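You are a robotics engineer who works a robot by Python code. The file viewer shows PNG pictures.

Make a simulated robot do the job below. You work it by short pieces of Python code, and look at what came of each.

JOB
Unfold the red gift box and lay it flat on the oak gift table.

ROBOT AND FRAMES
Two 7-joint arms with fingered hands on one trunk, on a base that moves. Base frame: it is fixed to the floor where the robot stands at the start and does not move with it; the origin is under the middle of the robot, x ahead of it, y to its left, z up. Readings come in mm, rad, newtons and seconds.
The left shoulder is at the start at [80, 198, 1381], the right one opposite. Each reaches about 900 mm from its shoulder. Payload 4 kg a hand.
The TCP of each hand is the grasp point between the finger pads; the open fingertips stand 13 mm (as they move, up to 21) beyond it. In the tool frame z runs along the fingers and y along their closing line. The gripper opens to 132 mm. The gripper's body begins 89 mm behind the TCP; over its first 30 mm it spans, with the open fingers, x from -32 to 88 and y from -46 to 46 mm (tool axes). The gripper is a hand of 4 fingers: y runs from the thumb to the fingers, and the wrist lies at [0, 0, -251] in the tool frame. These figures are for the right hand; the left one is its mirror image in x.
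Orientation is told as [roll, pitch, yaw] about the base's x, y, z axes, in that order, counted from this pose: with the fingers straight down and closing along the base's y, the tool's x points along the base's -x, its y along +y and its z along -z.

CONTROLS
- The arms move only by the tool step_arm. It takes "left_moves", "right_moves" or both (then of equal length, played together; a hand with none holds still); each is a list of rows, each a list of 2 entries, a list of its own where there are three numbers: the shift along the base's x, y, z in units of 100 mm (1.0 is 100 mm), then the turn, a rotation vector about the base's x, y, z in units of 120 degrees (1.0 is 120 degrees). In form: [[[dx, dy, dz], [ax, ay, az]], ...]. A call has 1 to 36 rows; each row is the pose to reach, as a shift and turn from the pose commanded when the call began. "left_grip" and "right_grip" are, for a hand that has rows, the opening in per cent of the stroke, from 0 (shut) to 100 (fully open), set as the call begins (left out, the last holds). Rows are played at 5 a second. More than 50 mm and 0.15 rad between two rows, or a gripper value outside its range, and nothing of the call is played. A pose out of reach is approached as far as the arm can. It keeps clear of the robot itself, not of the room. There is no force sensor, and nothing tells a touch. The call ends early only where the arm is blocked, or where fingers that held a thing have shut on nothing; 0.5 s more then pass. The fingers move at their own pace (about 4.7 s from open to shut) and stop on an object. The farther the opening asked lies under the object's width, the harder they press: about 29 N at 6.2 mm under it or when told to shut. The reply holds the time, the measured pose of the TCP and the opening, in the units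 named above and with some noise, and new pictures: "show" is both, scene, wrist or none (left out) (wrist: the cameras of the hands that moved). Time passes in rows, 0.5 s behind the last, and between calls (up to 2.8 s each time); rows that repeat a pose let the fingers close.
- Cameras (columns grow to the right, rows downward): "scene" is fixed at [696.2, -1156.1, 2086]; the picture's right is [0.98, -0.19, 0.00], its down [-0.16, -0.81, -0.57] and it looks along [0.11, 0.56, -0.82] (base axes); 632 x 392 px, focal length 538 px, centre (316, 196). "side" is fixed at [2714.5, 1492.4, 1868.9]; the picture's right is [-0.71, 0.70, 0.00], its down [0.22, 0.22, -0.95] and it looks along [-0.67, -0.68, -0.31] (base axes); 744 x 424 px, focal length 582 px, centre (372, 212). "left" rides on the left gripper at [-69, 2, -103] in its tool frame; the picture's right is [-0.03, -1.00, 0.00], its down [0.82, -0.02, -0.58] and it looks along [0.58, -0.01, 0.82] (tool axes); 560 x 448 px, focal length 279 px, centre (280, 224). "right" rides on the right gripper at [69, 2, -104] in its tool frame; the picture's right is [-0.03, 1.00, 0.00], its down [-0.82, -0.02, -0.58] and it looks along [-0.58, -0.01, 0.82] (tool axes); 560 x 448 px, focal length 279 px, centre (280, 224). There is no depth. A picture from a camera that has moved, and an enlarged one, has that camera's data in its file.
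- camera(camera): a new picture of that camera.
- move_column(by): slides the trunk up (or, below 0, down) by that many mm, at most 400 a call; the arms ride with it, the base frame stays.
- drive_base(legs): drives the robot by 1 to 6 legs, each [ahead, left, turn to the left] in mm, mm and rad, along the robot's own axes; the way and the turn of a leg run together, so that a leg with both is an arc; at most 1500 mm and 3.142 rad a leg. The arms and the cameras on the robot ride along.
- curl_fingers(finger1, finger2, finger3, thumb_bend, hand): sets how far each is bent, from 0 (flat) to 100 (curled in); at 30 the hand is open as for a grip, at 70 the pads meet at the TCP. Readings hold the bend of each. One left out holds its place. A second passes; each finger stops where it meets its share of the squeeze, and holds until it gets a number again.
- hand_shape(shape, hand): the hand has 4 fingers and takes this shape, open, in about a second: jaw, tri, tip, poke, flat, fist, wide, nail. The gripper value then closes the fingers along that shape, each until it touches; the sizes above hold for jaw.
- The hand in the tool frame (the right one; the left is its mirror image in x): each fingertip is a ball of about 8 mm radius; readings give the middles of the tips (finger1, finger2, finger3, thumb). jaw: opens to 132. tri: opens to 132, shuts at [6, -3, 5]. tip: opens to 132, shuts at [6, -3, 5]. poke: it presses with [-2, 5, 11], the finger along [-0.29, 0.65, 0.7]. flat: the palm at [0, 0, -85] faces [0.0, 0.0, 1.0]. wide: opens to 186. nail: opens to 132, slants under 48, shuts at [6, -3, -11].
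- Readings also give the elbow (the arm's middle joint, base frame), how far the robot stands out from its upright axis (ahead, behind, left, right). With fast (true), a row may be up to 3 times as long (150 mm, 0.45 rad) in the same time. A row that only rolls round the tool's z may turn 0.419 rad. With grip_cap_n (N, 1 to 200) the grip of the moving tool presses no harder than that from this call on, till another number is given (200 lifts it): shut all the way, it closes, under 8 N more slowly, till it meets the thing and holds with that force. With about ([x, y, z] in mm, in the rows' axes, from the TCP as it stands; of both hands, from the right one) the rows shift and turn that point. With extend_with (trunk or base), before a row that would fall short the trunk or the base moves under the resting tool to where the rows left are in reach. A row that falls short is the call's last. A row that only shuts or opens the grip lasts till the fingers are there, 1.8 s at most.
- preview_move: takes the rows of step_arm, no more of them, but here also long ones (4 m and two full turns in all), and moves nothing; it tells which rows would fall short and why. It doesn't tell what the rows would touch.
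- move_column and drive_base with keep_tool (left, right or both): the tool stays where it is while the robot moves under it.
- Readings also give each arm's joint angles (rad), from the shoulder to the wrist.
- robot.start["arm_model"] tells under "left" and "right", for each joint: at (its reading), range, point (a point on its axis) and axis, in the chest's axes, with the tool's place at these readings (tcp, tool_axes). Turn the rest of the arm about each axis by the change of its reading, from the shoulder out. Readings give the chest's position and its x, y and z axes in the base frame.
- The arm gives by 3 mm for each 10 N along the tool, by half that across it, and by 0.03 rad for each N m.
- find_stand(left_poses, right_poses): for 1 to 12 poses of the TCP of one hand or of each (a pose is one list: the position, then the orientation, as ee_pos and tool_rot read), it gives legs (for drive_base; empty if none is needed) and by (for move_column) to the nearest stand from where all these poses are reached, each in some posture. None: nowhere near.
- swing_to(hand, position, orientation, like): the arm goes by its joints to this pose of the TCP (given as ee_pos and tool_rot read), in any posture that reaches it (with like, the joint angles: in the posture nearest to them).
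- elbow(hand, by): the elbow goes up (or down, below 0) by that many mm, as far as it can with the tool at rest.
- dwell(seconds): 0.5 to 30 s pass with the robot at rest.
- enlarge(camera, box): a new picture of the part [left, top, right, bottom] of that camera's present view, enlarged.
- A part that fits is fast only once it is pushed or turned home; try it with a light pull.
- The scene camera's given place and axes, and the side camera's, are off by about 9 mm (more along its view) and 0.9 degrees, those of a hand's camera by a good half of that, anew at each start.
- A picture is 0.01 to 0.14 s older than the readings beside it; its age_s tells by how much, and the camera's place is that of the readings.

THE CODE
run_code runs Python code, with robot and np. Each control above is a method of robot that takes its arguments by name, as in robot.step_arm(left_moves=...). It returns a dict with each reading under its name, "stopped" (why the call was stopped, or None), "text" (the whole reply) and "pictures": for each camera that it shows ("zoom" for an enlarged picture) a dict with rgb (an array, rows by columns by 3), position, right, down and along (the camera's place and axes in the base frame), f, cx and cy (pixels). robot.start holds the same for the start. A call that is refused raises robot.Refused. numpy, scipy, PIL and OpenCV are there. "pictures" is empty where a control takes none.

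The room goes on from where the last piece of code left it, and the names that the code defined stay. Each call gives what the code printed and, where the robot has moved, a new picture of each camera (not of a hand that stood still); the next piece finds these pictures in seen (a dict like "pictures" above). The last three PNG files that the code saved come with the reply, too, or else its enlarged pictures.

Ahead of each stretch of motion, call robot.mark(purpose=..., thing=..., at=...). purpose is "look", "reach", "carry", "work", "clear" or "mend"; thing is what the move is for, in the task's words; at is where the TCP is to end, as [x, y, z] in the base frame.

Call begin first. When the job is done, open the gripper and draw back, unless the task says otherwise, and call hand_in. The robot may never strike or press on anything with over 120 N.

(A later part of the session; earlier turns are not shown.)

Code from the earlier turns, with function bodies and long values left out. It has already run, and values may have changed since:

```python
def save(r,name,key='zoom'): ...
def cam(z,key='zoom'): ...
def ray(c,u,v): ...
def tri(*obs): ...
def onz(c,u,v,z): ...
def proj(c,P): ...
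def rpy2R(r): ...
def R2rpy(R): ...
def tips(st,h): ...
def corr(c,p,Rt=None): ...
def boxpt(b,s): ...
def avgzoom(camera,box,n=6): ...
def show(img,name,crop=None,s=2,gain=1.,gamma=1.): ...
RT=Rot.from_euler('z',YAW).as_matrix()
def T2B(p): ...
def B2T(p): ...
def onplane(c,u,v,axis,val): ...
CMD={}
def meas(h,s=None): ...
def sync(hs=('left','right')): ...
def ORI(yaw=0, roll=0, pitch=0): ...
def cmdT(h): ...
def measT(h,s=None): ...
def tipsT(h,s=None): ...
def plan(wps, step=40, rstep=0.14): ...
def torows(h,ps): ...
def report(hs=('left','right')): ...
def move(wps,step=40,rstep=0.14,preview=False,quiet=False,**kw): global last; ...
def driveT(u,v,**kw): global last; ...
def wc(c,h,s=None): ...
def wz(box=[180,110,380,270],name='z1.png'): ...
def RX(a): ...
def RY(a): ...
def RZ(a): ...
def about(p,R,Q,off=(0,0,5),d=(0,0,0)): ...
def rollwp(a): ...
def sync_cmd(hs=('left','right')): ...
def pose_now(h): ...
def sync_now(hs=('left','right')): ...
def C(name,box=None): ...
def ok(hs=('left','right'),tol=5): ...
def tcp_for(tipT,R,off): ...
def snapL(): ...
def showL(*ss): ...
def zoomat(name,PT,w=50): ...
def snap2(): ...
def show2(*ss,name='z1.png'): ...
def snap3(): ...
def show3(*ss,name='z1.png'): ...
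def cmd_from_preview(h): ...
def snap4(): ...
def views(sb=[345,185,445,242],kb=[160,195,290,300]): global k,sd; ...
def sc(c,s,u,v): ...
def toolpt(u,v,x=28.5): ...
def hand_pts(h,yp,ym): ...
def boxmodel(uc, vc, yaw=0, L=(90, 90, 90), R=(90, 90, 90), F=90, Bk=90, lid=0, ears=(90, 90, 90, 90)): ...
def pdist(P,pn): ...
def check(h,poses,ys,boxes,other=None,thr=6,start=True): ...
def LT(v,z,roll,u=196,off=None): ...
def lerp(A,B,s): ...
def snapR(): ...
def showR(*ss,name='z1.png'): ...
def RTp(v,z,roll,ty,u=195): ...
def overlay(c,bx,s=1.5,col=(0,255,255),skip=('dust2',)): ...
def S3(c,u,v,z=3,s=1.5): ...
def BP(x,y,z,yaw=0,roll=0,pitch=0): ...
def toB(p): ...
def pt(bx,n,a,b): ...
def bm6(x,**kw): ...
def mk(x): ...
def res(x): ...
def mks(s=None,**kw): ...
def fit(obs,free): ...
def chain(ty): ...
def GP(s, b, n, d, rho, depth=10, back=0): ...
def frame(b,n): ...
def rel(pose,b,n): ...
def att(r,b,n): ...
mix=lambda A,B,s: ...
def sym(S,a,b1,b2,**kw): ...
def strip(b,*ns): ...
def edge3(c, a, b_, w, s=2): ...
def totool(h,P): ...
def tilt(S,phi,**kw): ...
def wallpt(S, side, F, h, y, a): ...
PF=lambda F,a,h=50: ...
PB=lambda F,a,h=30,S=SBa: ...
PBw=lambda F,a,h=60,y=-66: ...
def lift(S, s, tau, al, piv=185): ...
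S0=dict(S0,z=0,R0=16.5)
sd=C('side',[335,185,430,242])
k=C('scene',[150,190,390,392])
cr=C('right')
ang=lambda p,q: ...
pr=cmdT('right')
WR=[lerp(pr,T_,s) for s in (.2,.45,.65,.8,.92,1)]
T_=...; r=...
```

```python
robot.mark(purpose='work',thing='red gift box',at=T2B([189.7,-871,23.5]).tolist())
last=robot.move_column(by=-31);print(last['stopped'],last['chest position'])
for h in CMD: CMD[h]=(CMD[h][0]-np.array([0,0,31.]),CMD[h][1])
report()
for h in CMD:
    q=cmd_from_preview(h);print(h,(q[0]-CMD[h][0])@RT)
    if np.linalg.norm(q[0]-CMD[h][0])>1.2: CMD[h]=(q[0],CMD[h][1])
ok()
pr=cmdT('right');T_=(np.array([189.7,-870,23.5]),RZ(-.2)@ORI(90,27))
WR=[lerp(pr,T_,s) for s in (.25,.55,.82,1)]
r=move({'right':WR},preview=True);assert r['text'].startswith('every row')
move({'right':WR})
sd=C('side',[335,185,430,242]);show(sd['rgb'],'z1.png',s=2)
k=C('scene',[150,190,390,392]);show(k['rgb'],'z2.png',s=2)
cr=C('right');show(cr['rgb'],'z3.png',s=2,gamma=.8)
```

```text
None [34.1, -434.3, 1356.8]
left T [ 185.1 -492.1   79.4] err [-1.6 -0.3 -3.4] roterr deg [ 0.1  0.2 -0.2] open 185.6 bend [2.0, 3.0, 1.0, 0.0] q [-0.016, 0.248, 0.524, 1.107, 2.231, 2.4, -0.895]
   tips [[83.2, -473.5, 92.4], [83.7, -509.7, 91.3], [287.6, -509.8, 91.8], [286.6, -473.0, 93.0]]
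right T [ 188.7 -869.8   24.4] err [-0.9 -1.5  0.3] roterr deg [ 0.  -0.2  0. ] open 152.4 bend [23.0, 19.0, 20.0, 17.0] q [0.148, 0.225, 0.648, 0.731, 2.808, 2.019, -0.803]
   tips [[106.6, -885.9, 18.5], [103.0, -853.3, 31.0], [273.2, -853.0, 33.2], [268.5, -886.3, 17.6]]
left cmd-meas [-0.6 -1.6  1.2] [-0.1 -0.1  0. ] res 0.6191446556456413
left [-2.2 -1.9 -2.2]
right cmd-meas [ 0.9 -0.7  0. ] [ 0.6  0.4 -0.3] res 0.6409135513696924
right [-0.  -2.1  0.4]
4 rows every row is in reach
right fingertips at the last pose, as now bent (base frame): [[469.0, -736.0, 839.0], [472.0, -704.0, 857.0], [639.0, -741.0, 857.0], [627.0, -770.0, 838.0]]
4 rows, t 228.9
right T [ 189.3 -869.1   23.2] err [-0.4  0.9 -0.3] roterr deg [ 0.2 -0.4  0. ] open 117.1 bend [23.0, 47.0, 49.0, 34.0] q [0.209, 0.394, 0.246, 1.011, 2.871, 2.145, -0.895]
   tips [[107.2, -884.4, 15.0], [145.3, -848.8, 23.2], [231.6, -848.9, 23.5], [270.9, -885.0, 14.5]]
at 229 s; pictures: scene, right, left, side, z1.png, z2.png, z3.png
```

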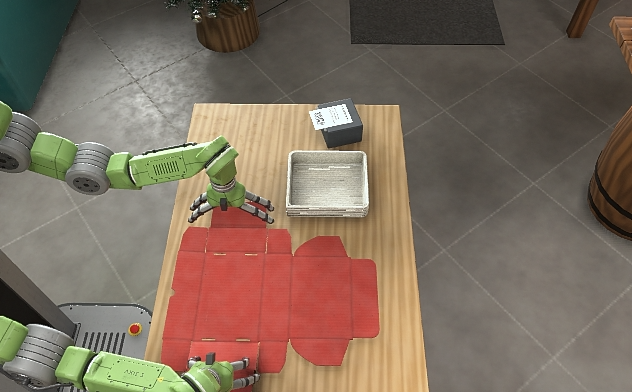

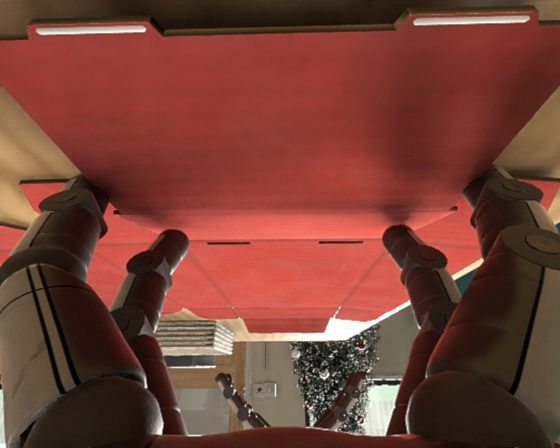

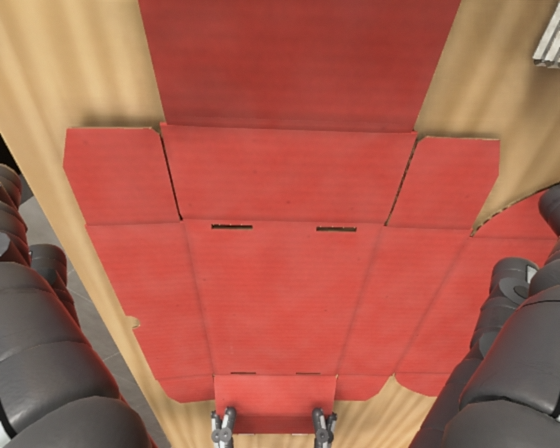

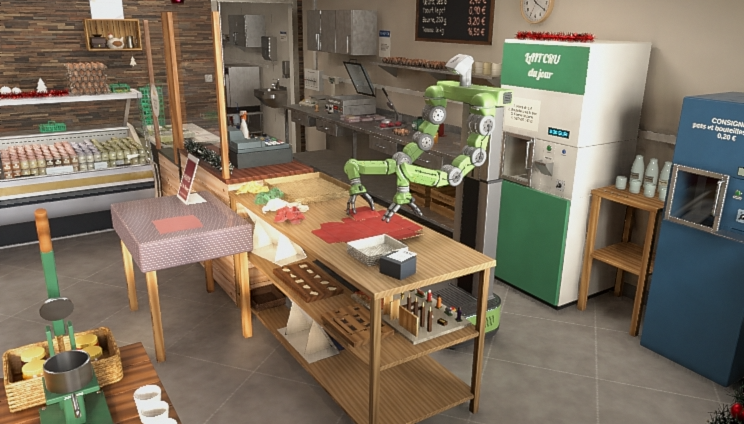

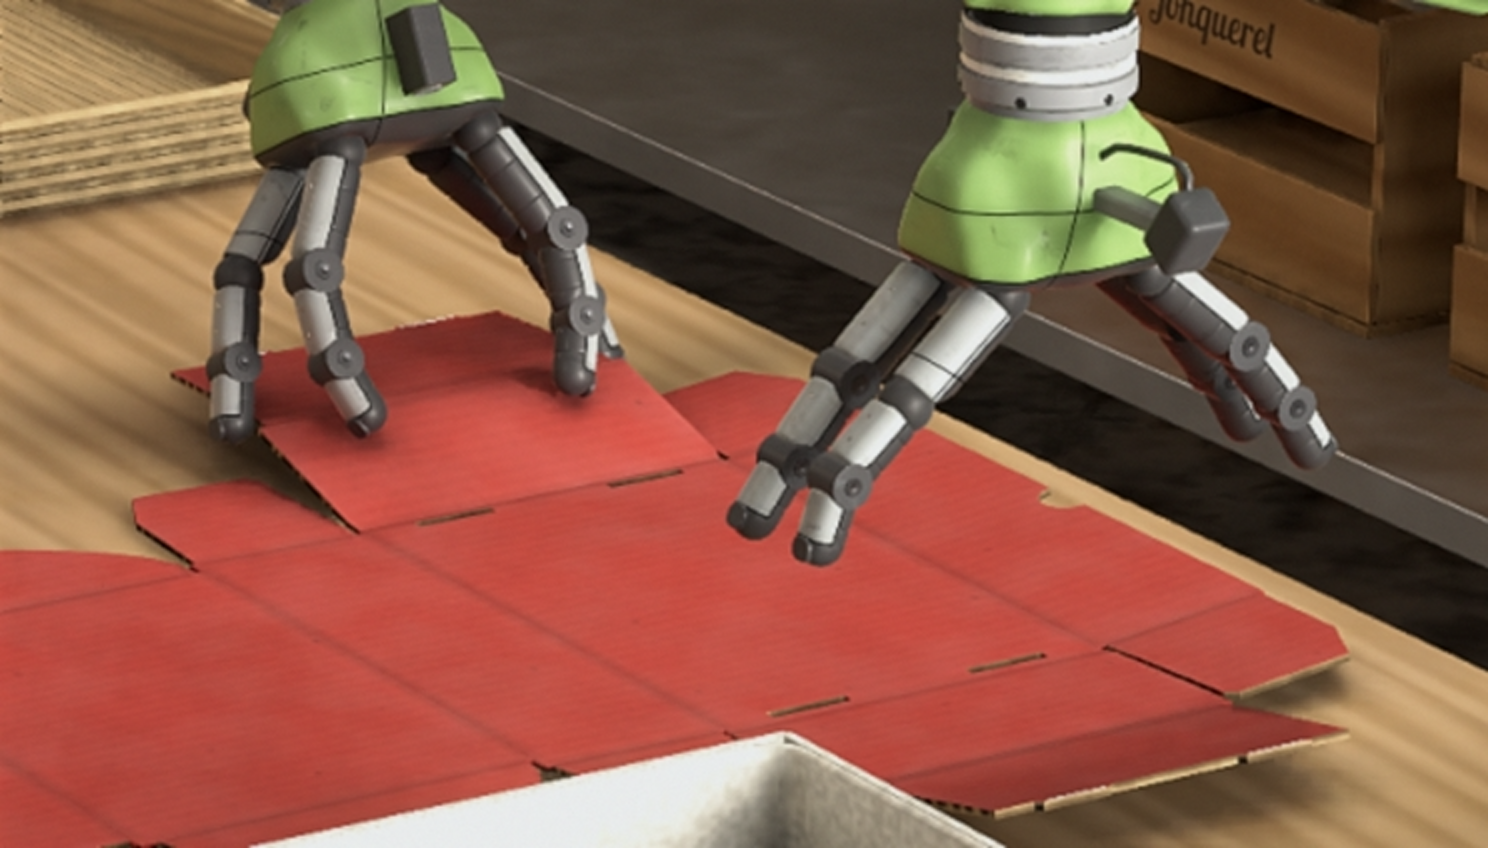

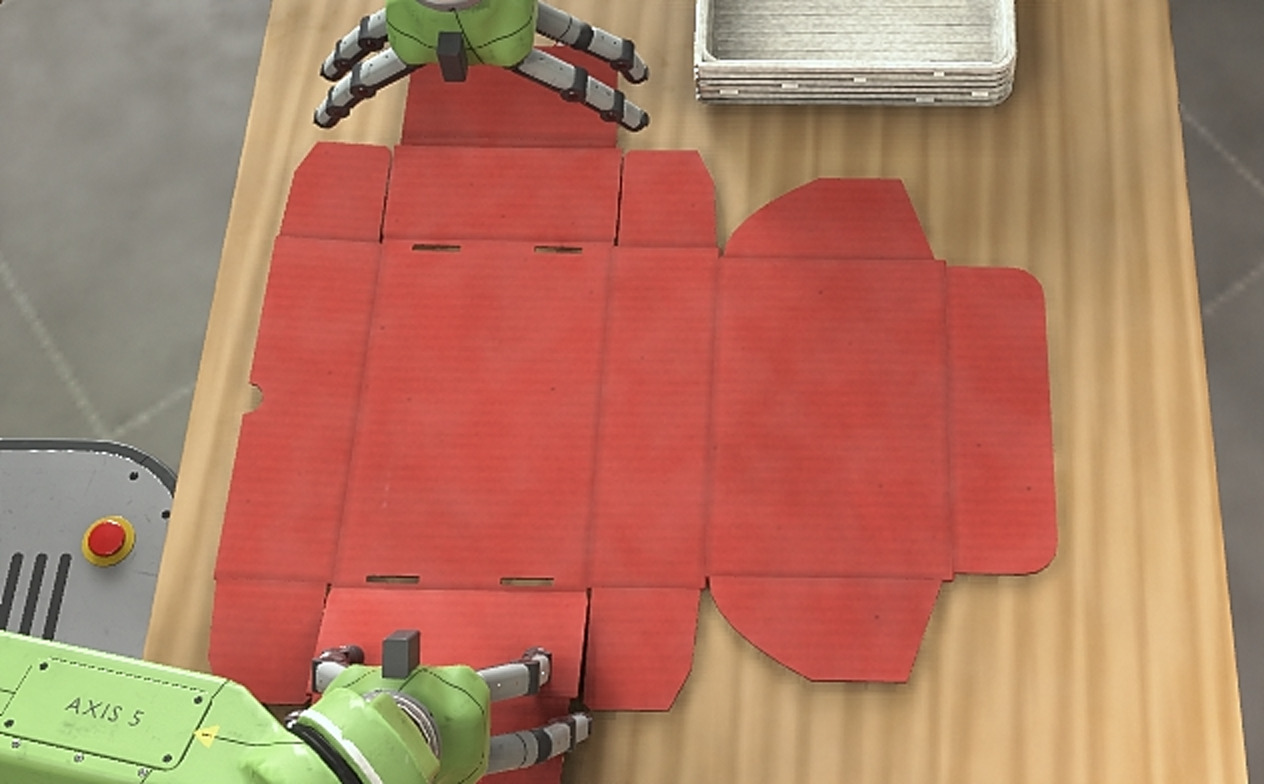

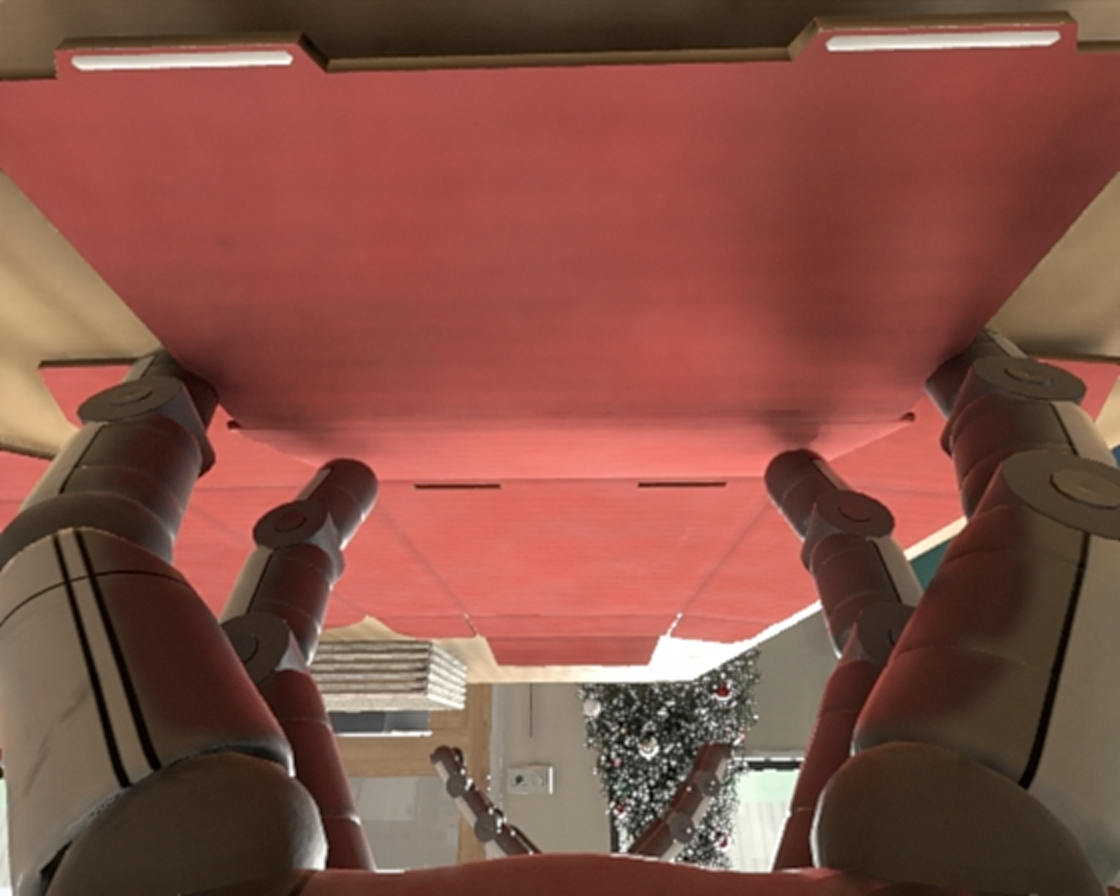

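```python
Q=np.array([S3(k,*q,z=1.5,s=2) for q in ((382,239),(616,243),(589,591),(329,588))]);print(Q)
BC=np.r_[Q.mean(0)[:2],0];d_=Q[0]+Q[1]-Q[2]-Q[3];BY=-np.degrees(np.arctan2(d_[0],d_[1]));print(BC,BY)
S0=dict(S0,u=BC[0],v=BC[1],yaw=BY,z=0,L0=3,L2=11,R0=10,R2=0,F=5,eFL=3,eBL=4,eFR=0,eBR=4);b=mks(S0)
pl,pr=cmdT('left'),cmdT('right')
HR=BP(0,-172,24,90);HL=BP(0,168,24,90)
ss=(0,0.03,.15,.35,.58,.8,1)
WR=[lerp(pr,HR,s) for s in ss]+[BP(0,-168,9,90),BP(0,-167,1,90),BP(0,-167,-3.5,90)]
WR=[(p+np.array([0,0,dz]),R) for (p,R),dz in zip(WR,(0,1,4,7,7,4,0,0,0,0))]
WL=[lerp(pl,HL,s) for s in ss]+[BP(0,167,9,90),BP(0,167,1,90),BP(0,167,-3.5,90)]
check('right',WR[3:],(102,102),b,thr=3,start=False);check('left',WL[5:],(102,102),b,thr=3,start=False)
r=move({'left':WL,'right':WR},preview=True);assert r['text'].startswith('every row')
robot.mark(purpose='work',thing='red gift box',at=T2B(WR[-1][0]).tolist())
move({'left':WL,'right':WR},right_grip=100)
sd=C('side',[335,185,430,242]);show(sd['rgb'],'z1.png',s=2)
k=C('scene',[150,190,390,392]);show(k['rgb'],'z2.png',s=2)
```

```text
[[ 109.  -550.9    1.5]
 [ 270.5 -552.5    1.5]
 [ 269.6 -797.7    1.5]
 [ 107.8 -797.4    1.5]]
[ 189.2 -674.6    0. ] -0.2538279744270469
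 seg 0 [ 189. -856.   31.] 
 seg 1 [ 189. -851.   28.] 
 seg 2 [ 188. -847.   24.] 
 seg 3 [ 188. -843.    9.] 
 seg 4 [ 188. -842.    1.] Mdist-earBR 1, Mtip-earBR -3, Ptip-earFR -0
 seg 5 [ 188. -842.   -4.] Mdist-earBR -3, Mtip-earBR -7, Mtip-table 0, Pdist-earFR -0, Ptip-earFR -5, Ptip-table 0
 seg 0 [ 190. -507.   24.] 
 seg 1 [ 190. -508.    9.] 
 seg 2 [ 190. -508.    1.] Mdist-earBL 1, Mtip-earBL -3, Pdist-earFL 1, Ptip-earFL -4
 seg 3 [ 190. -508.   -4.] Mdist-earBL -3, Mtip-earBL -7, Mtip-table 0, Pdist-earFL -4, Ptip-earFL -8, Ptip-table 0
10 rows every row is in reach
left fingertips at the last pose, as now bent (base frame): [[534.0, -344.0, 833.0], [527.0, -379.0, 832.0], [726.0, -424.0, 833.0], [732.0, -387.0, 834.0]]
right fingertips at the last pose, as now bent (base frame): [[472.0, -709.0, 821.0], [500.0, -679.0, 813.0], [619.0, -705.0, 812.0], [633.0, -745.0, 821.0]]
10 rows, t 232.8
left T [ 191.7 -508.5   -1.8] err [ 1.7 -0.8  1.7] roterr deg [0.  0.3 0. ] open 185.6 bend [2.0, 3.0, 1.0, 0.0] q [-0.045, 0.318, 0.363, 0.981, 2.456, 2.042, -0.641]
   tips [[89.9, -489.9, 11.4], [90.3, -526.1, 10.4], [294.2, -526.2, 10.4], [293.3, -489.3, 11.6]]
right T [ 188.5 -841.    -3.3] err [0.  0.7 0.2] roterr deg [ 0.2  0.1 -0.1] open 185.5 bend [2.0, 1.0, 4.0, 0.0] q [-0.079, 0.36, 0.253, 1.07, 2.447, 2.066, -0.616]
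   tips [[87.3, -858.6, 10.3], [86.5, -821.7, 10.6], [289.6, -824.2, 8.5], [289.8, -859.1, 10.9]]
at 233 s; pictures: scene, right, left, side, z1.png, z2.png
```

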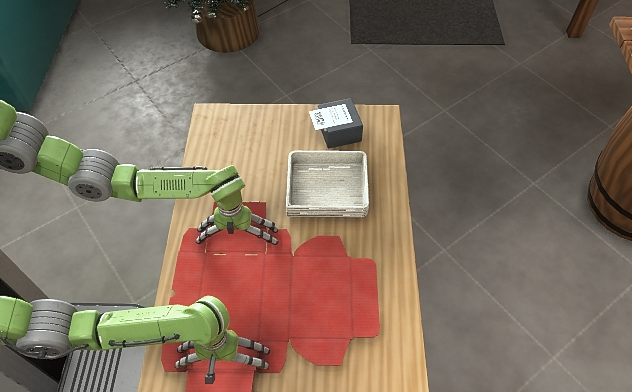

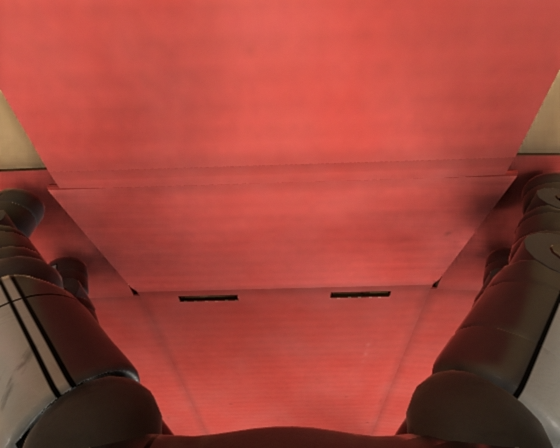

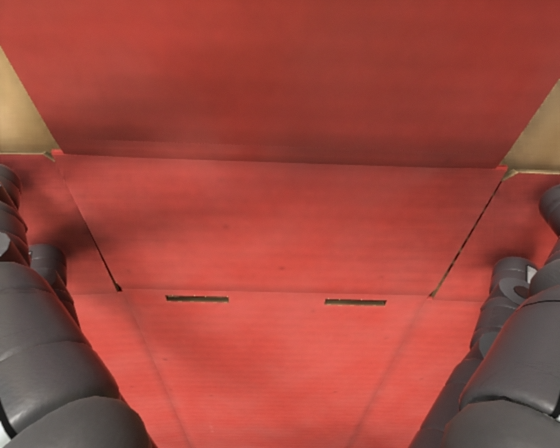

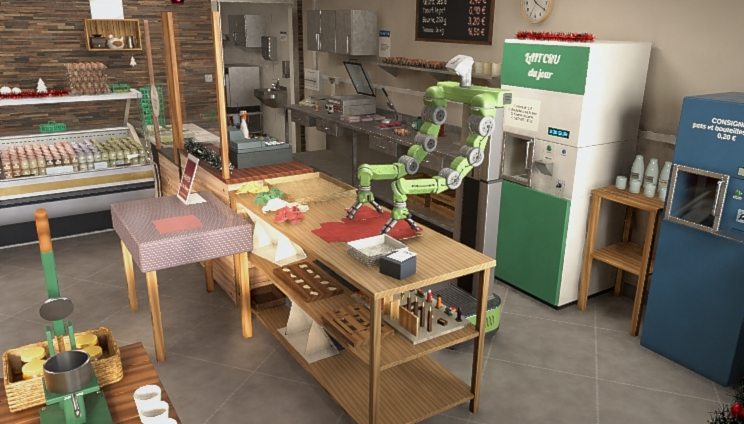

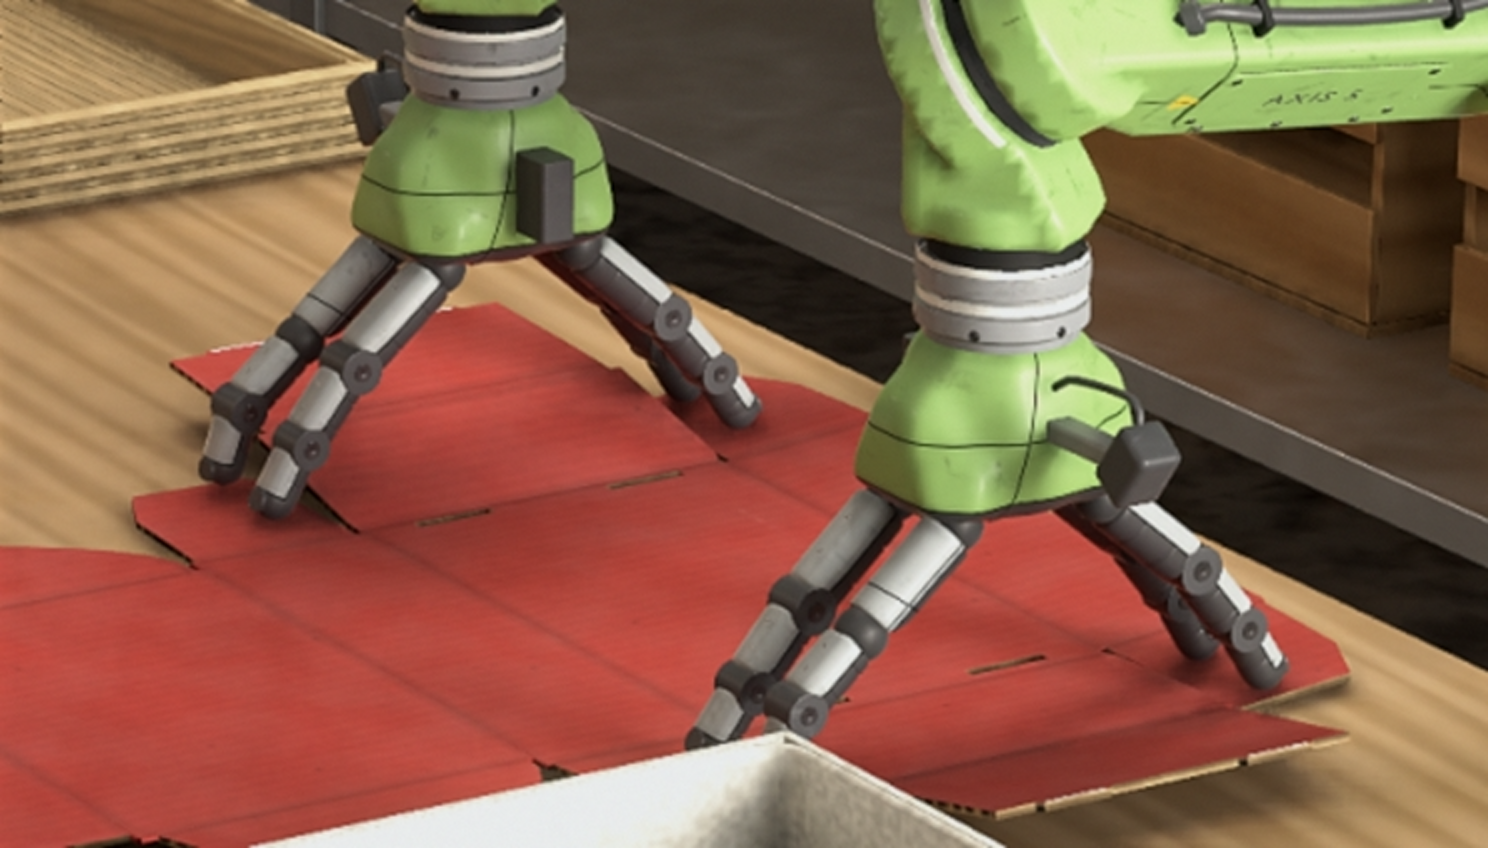

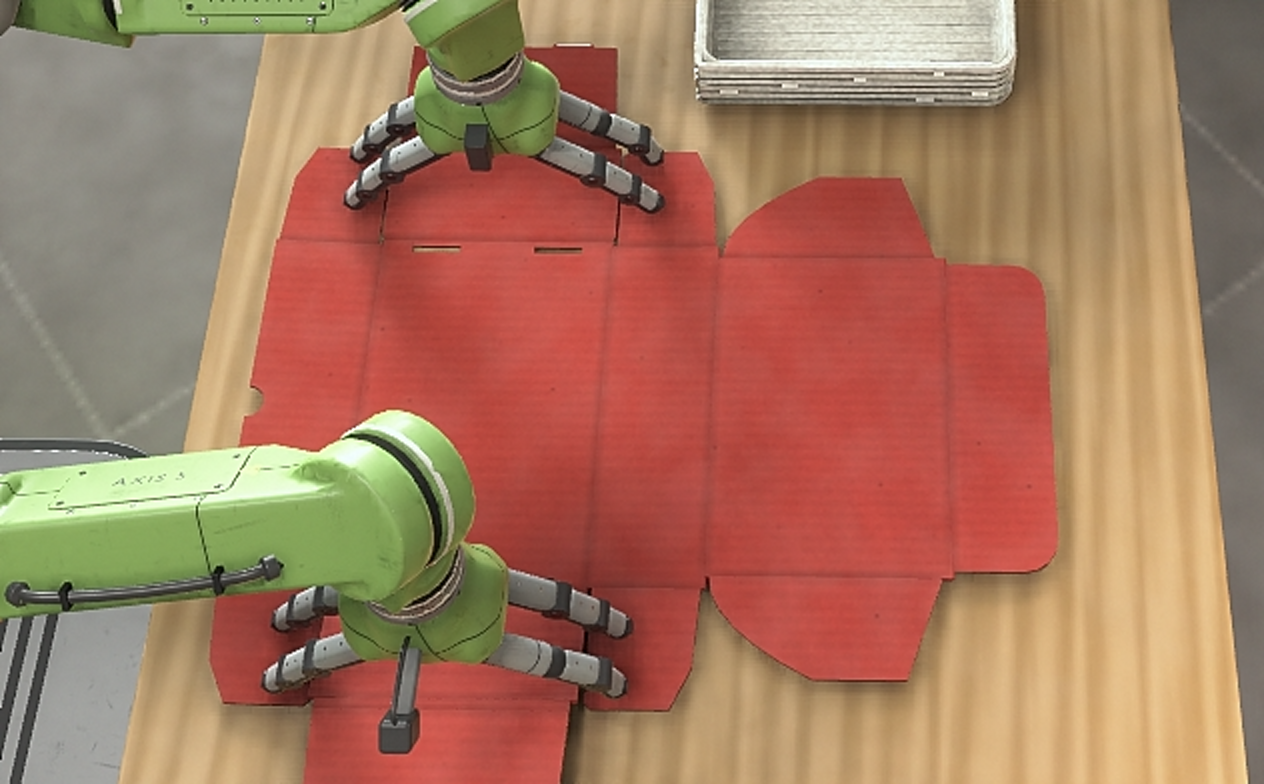

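```python
pts=[(168,10),(172,28),(182,42),(196,49),(212,52),(226,52),(236,50),(241,46),(242,40),(242,33),(242,26),(242,20),(242,16),(242,14.5)]
WL=[BP(0,y,z,90) for y,z in pts];WR=[BP(0,-y,z,90) for y,z in pts]
r=move({'left':WL,'right':WR},preview=True);assert r['text'].startswith('every row')
robot.mark(purpose='work',thing='red gift box',at=T2B(WR[-1][0]).tolist())
move({'left':WL,'right':WR},left_grip=68,right_grip=68)
sd=C('side',[335,185,430,242]);show(sd['rgb'],'z1.png',s=2)
k=C('scene',[150,190,390,392]);show(k['rgb'],'z2.png',s=2)
```

```text
14 rows every row is in reach
left fingertips at the last pose, as now bent (base frame): [[550.0, -271.0, 851.0], [543.0, -306.0, 850.0], [742.0, -351.0, 851.0], [748.0, -314.0, 852.0]]
right fingertips at the last pose, as now bent (base frame): [[437.0, -778.0, 851.0], [445.0, -743.0, 851.0], [643.0, -787.0, 851.0], [636.0, -822.0, 853.0]]
14 rows, t 235.9
left T [ 190.6 -431.4   13.8] err [ 0.3  1.3 -0.7] roterr deg [0.1 0.2 0. ] open 126.4 bend [31.0, 32.0, 32.0, 32.0] q [0.108, 0.304, 0.419, 0.979, 2.423, 2.103, -0.829]
   tips [[118.9, -413.1, 9.4], [119.0, -449.6, 9.2], [261.5, -449.9, 8.4], [261.9, -412.6, 9.1]]
right T [ 186.6 -914.7   13.9] err [-1.6  1.9 -0.6] roterr deg [ 0.3 -0.1 -0.1] open 124.9 bend [32.0, 32.0, 32.0, 32.0] q [0.073, 0.325, 0.319, 1.089, 2.403, 2.145, -0.813]
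   tips [[116.0, -932.8, 7.3], [115.2, -896.2, 9.2], [258.3, -896.8, 9.4], [256.7, -933.8, 8.7]]
at 236 s; pictures: scene, right, left, side, z1.png, z2.png
```

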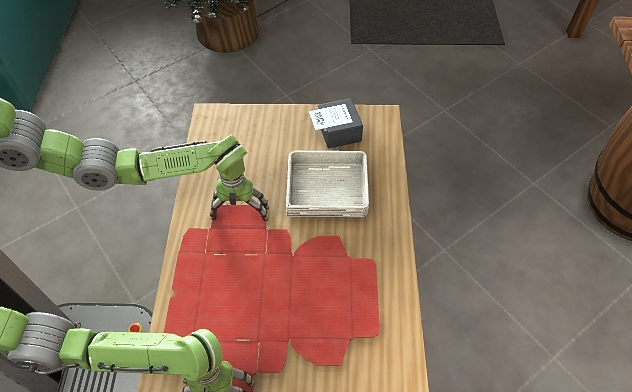

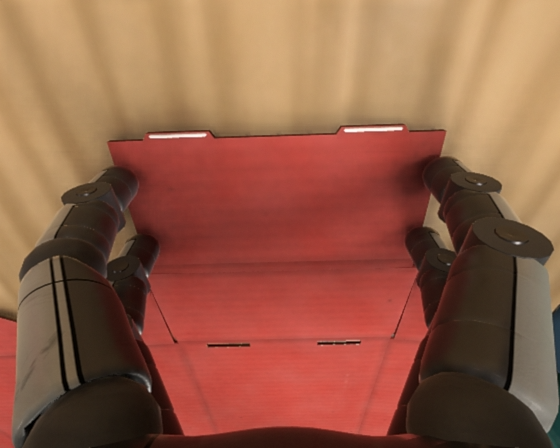

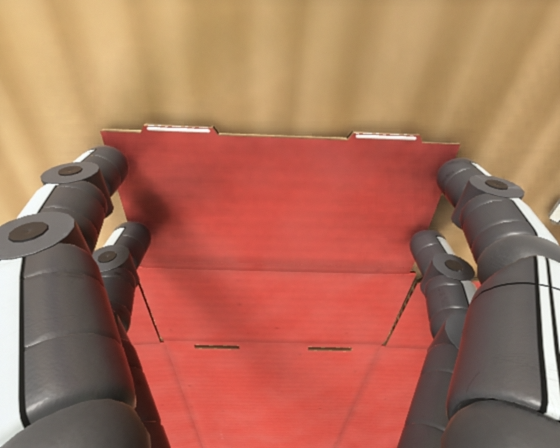

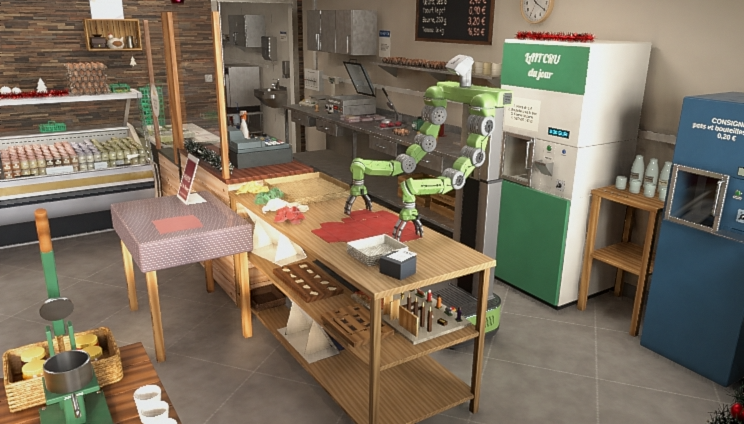

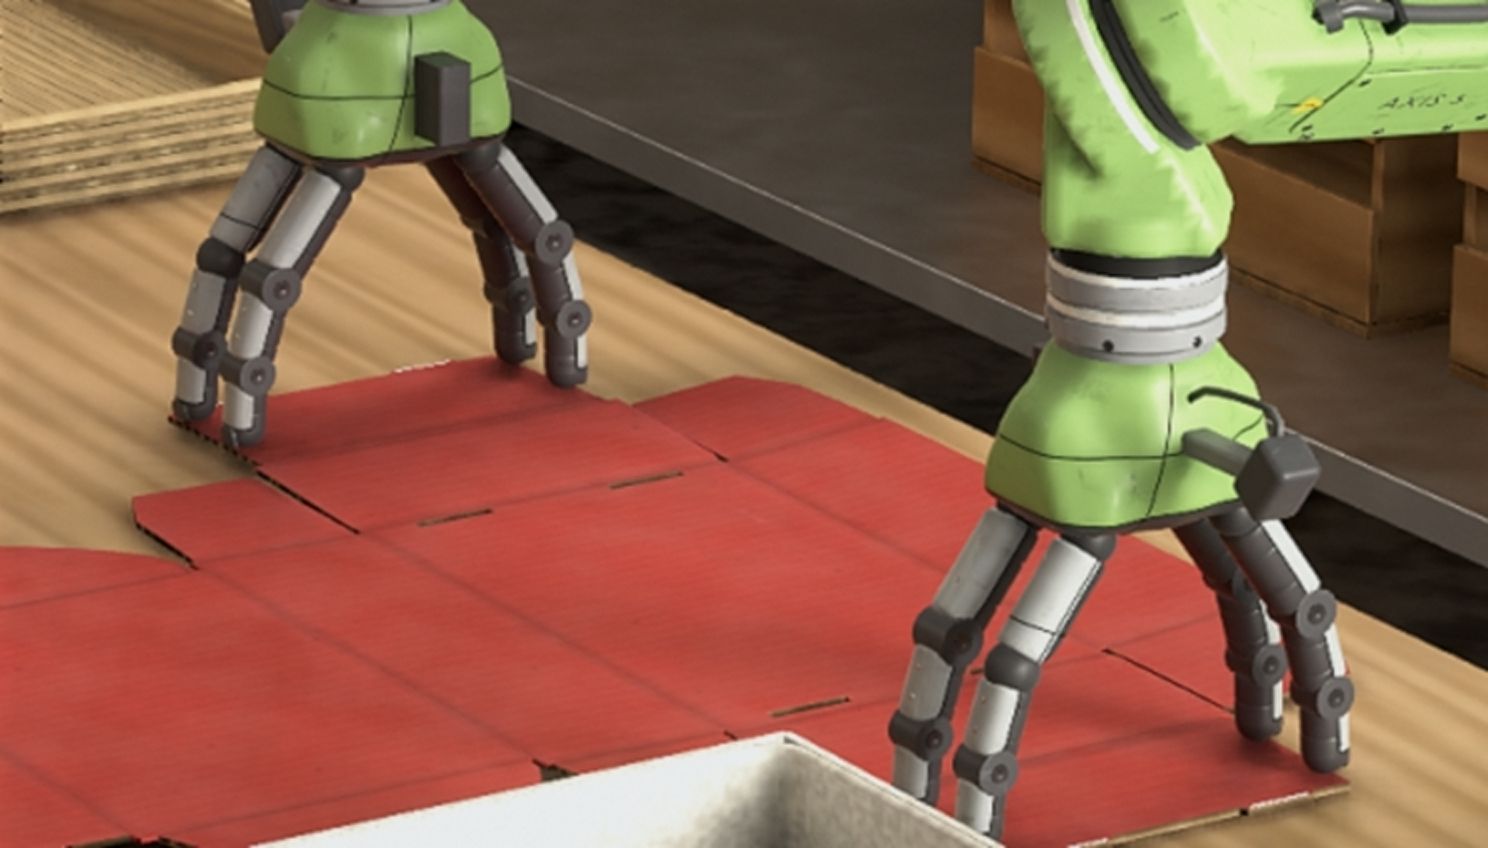

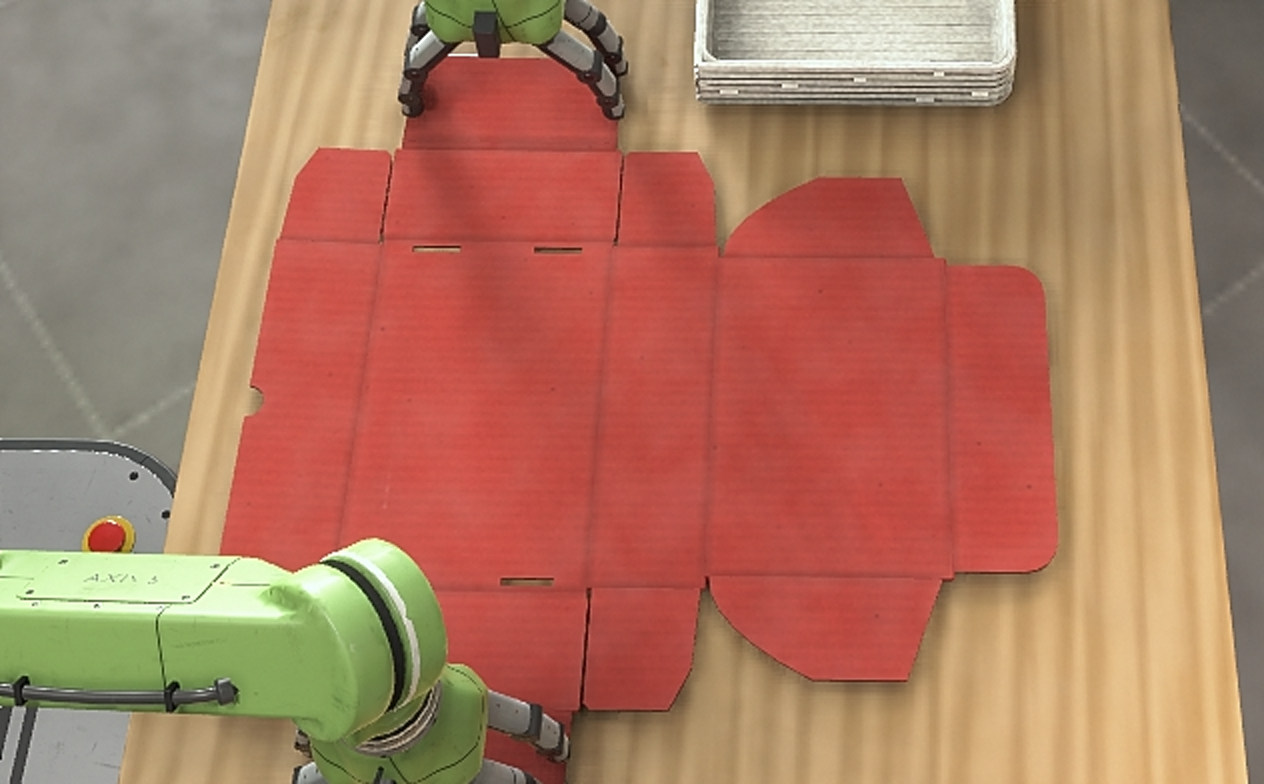

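```python
zs=(17,21,27,37,55,80,105,120)
WL=[BP(0,242,z,90) for z in zs];WR=[BP(0,-242,z,90) for z in zs]
robot.mark(purpose='clear',thing='red gift box',at=T2B(WR[-1][0]).tolist())
move({'left':WL,'right':WR})
sd=C('side',[335,185,430,242]);show(sd['rgb'],'z1.png',s=2)
k=C('scene',[150,190,390,392]);show(k['rgb'],'z2.png',s=2)
```

```text
8 rows, t 238.0
left T [ 190.2 -431.3  119.4] err [-0.1  1.3 -0.6] roterr deg [0.  0.2 0. ] open 126.4 bend [31.0, 32.0, 32.0, 32.0] q [0.11, 0.232, 0.733, 0.976, 2.138, 2.525, -1.114]
   tips [[118.5, -413.1, 115.0], [118.6, -449.6, 114.8], [261.1, -449.9, 114.0], [261.4, -412.6, 114.6]]
right T [ 188.  -915.6  120.6] err [-0.2  1.1  0.6] roterr deg [ 0.3 -0.2 -0.1] open 124.9 bend [32.0, 32.0, 32.0, 32.0] q [0.075, 0.255, 0.637, 1.086, 2.086, 2.597, -1.131]
   tips [[117.4, -933.6, 113.9], [116.6, -897.0, 115.7], [259.7, -897.6, 116.3], [258.1, -934.6, 115.6]]
at 238 s; pictures: scene, right, left, side, z1.png, z2.png
```

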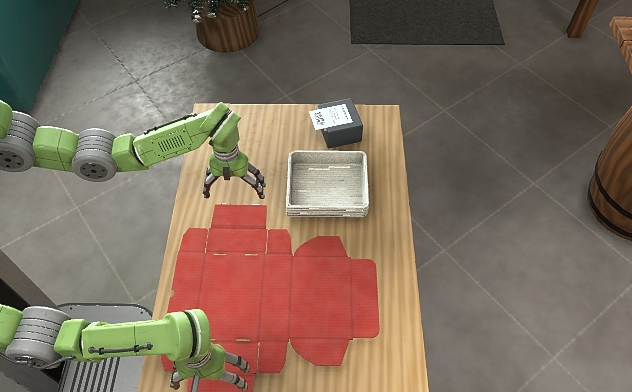

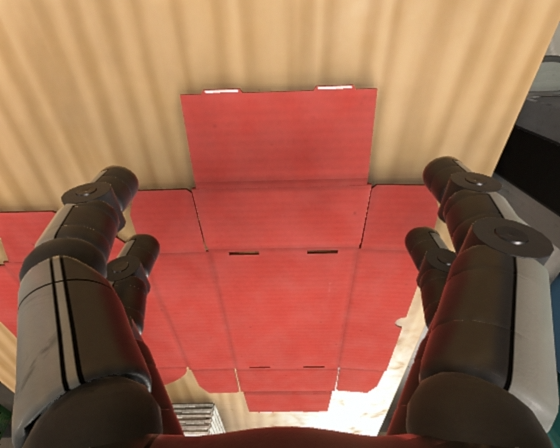

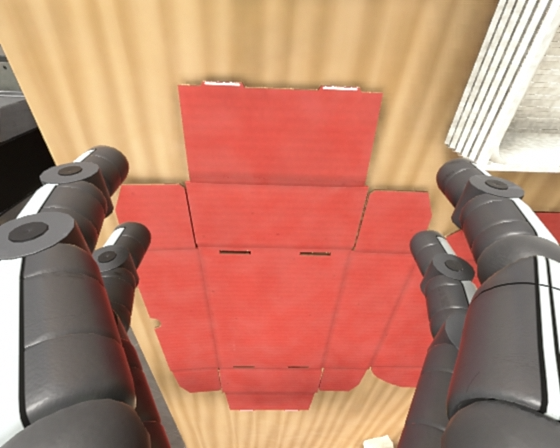

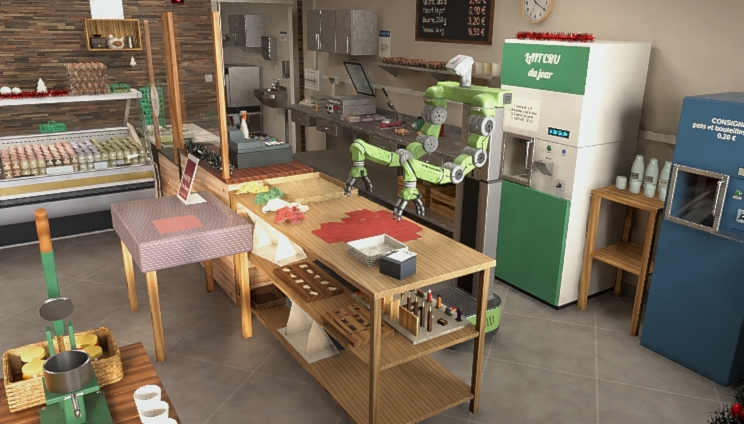

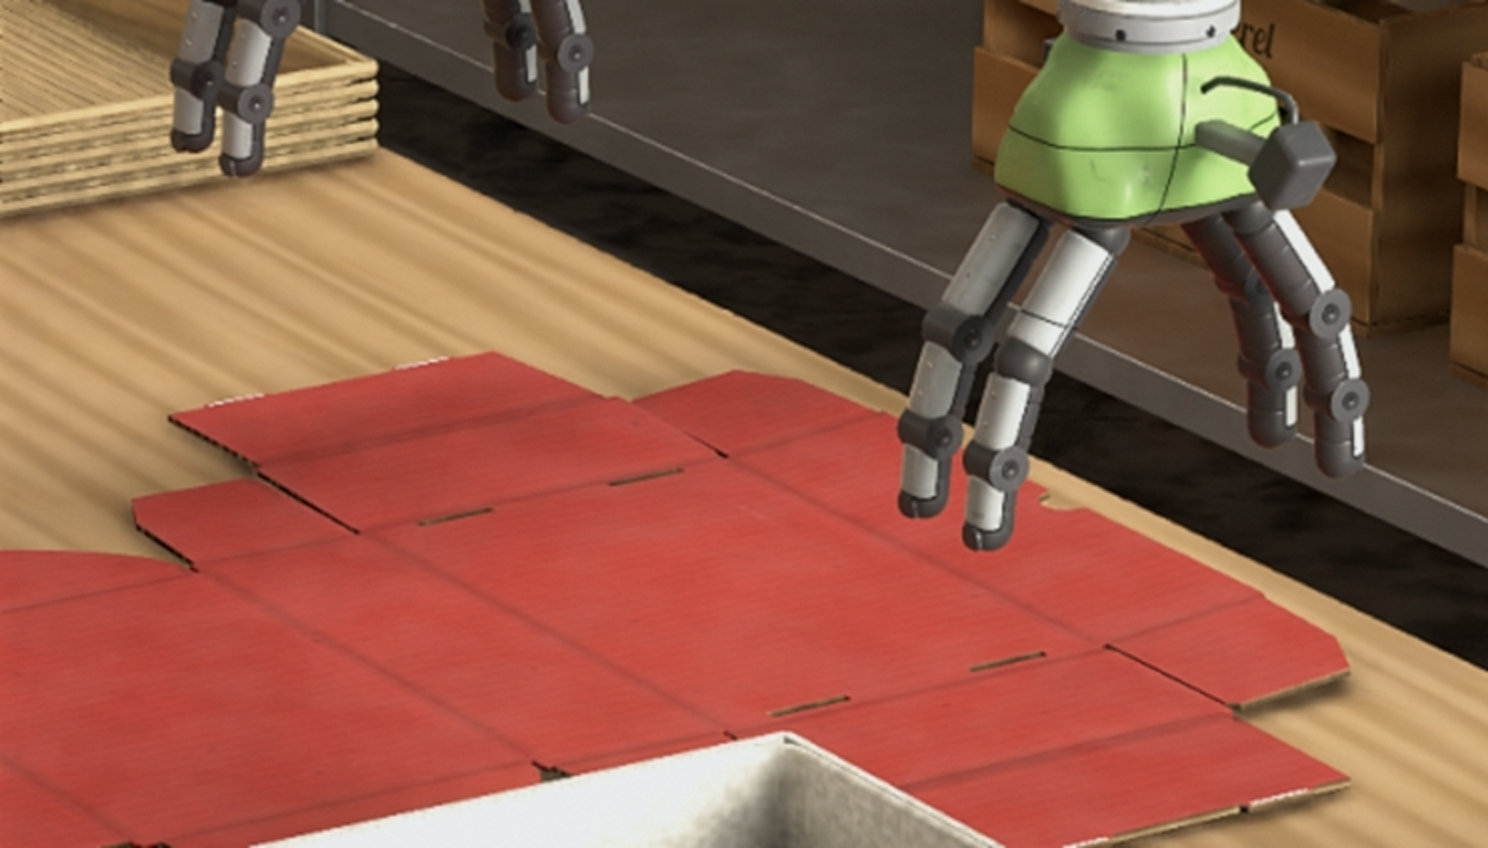

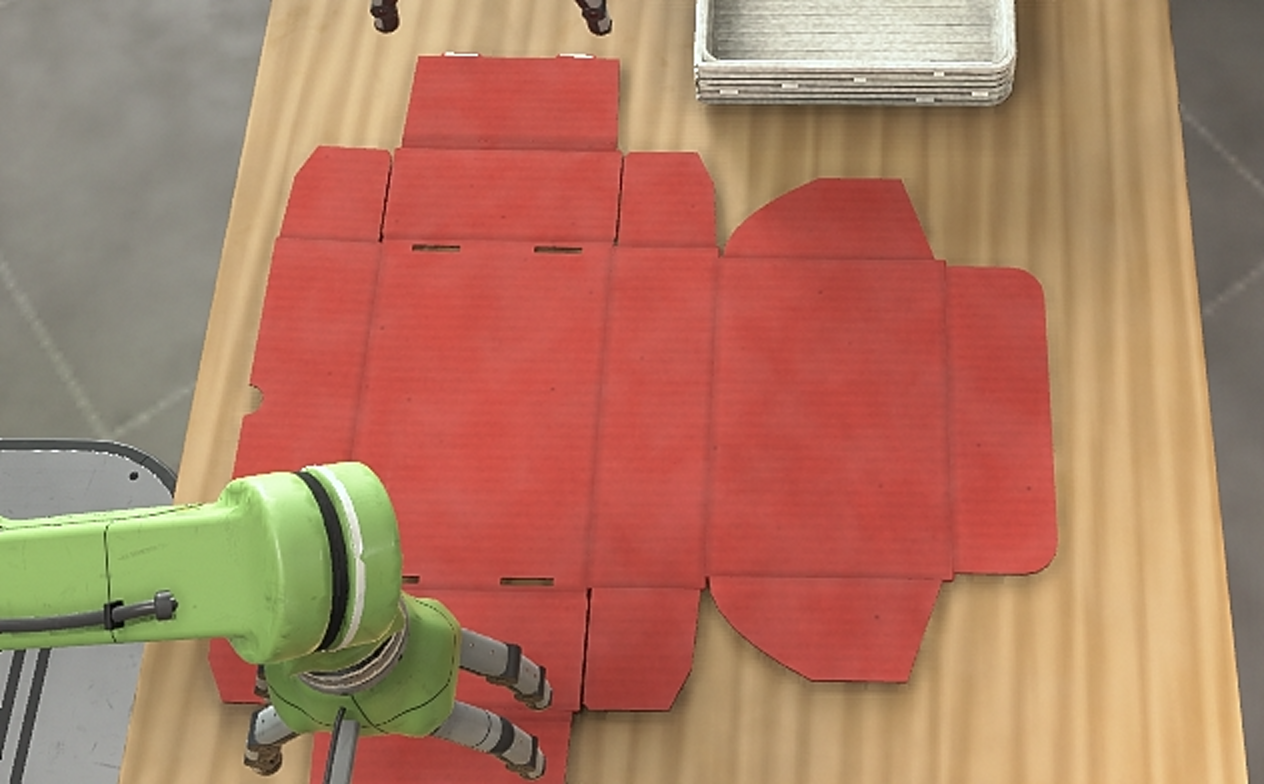

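```python
PTS=(('base FL',(382,239),(1108,646)),('Lin front',(417,57),(1349,778)),('Lout front',(395,149),(1232,712)),('F left',(276,237),(1263,595)),('earFL',(319,146),(1349,669)),('base BR',(589,591),(358,531)),('earBR',(669,710),(134,499)),('B right',(703,590),(193,568)),('Rout back',(580,712),(256,470)))
for nm,a,c in PTS:
    x,e=tri(sc(k,2,*a),sc(sd,2,*c));print(nm,B2T(x),e)
sd0=sd
ss=(.12,.35,.65,.88,1)
pl,pr=cmdT('left'),cmdT('right')
EL_=(np.array([120,-425,215.]),ORI(90));ER_=(np.array([120,-935,215.]),ORI(90))
WL=[lerp(pl,EL_,s) for s in ss];WR=[lerp(pr,ER_,s) for s in ss]
r=move({'left':WL,'right':WR},preview=True);assert r['text'].startswith('every row')
robot.mark(purpose='clear',thing='red gift box',at=T2B(ER_[0]).tolist())
move({'left':WL,'right':WR},left_grip=100,right_grip=100)
sd=C('side',[335,185,430,242]);show(sd['rgb'],'z1.png',s=2)
k=C('scene',[150,190,390,392]);show(k['rgb'],'z2.png',s=2)
s2=C('side',[225,150,500,300]);show(s2['rgb'],'z3.png',s=2)
```

```text
base FL [ 109.3 -551.6    2.9] [0.1, 0.1]
Lin front [ 116.3 -401.6    3.5] [0.7, 0.7]
Lout front [ 109.  -478.3    1.3] [0.2, 0.2]
F left [  38.4 -554.3    8.6] [0.6, 0.6]
earFL [  56.7 -480.     7. ] [0.5, 0.5]
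base BR [ 269.7 -797.8    1.6] [0.2, 0.2]
earBR [ 322.9 -870.5    2. ] [0.1, 0.1]
B right [ 340.5 -796.2    0.6] [0.3, 0.3]
Rout back [ 269.5 -872.6    3.3] [0.3, 0.3]
5 rows every row is in reach
left fingertips at the last pose, as now bent (base frame): [[512.0, -255.0, 1033.0], [505.0, -291.0, 1033.0], [644.0, -321.0, 1034.0], [652.0, -285.0, 1034.0]]
right fingertips at the last pose, as now bent (base frame): [[397.0, -789.0, 1033.0], [405.0, -754.0, 1034.0], [544.0, -784.0, 1034.0], [536.0, -819.0, 1034.0]]
5 rows, t 239.4
left T [ 121.7 -423.5  214.8] err [ 1.7  1.5 -0.2] roterr deg [ 0.1  0.1 -0.2] open 184.4 bend [4.0, 1.0, 6.0, 0.0] q [0.143, -0.178, 1.477, 0.77, 1.827, 2.88, -1.459]
   tips [[22.4, -405.1, 225.9], [18.1, -440.7, 227.9], [221.6, -442.3, 225.7], [222.9, -404.4, 228.6]]
right T [ 120.1 -933.4  215.9] err [0.1 1.6 0.9] roterr deg [ 0.3 -0.2 -0.3] open 184.7 bend [2.0, 2.0, 2.0, 0.0] q [0.129, -0.187, 1.482, 0.775, 1.834, 2.88, -1.435]
   tips [[17.5, -951.0, 227.6], [18.4, -915.0, 228.5], [222.4, -916.4, 229.2], [221.2, -952.1, 230.5]]
at 239 s; pictures: scene, right, left, side, z1.png, z2.png, z3.png
```

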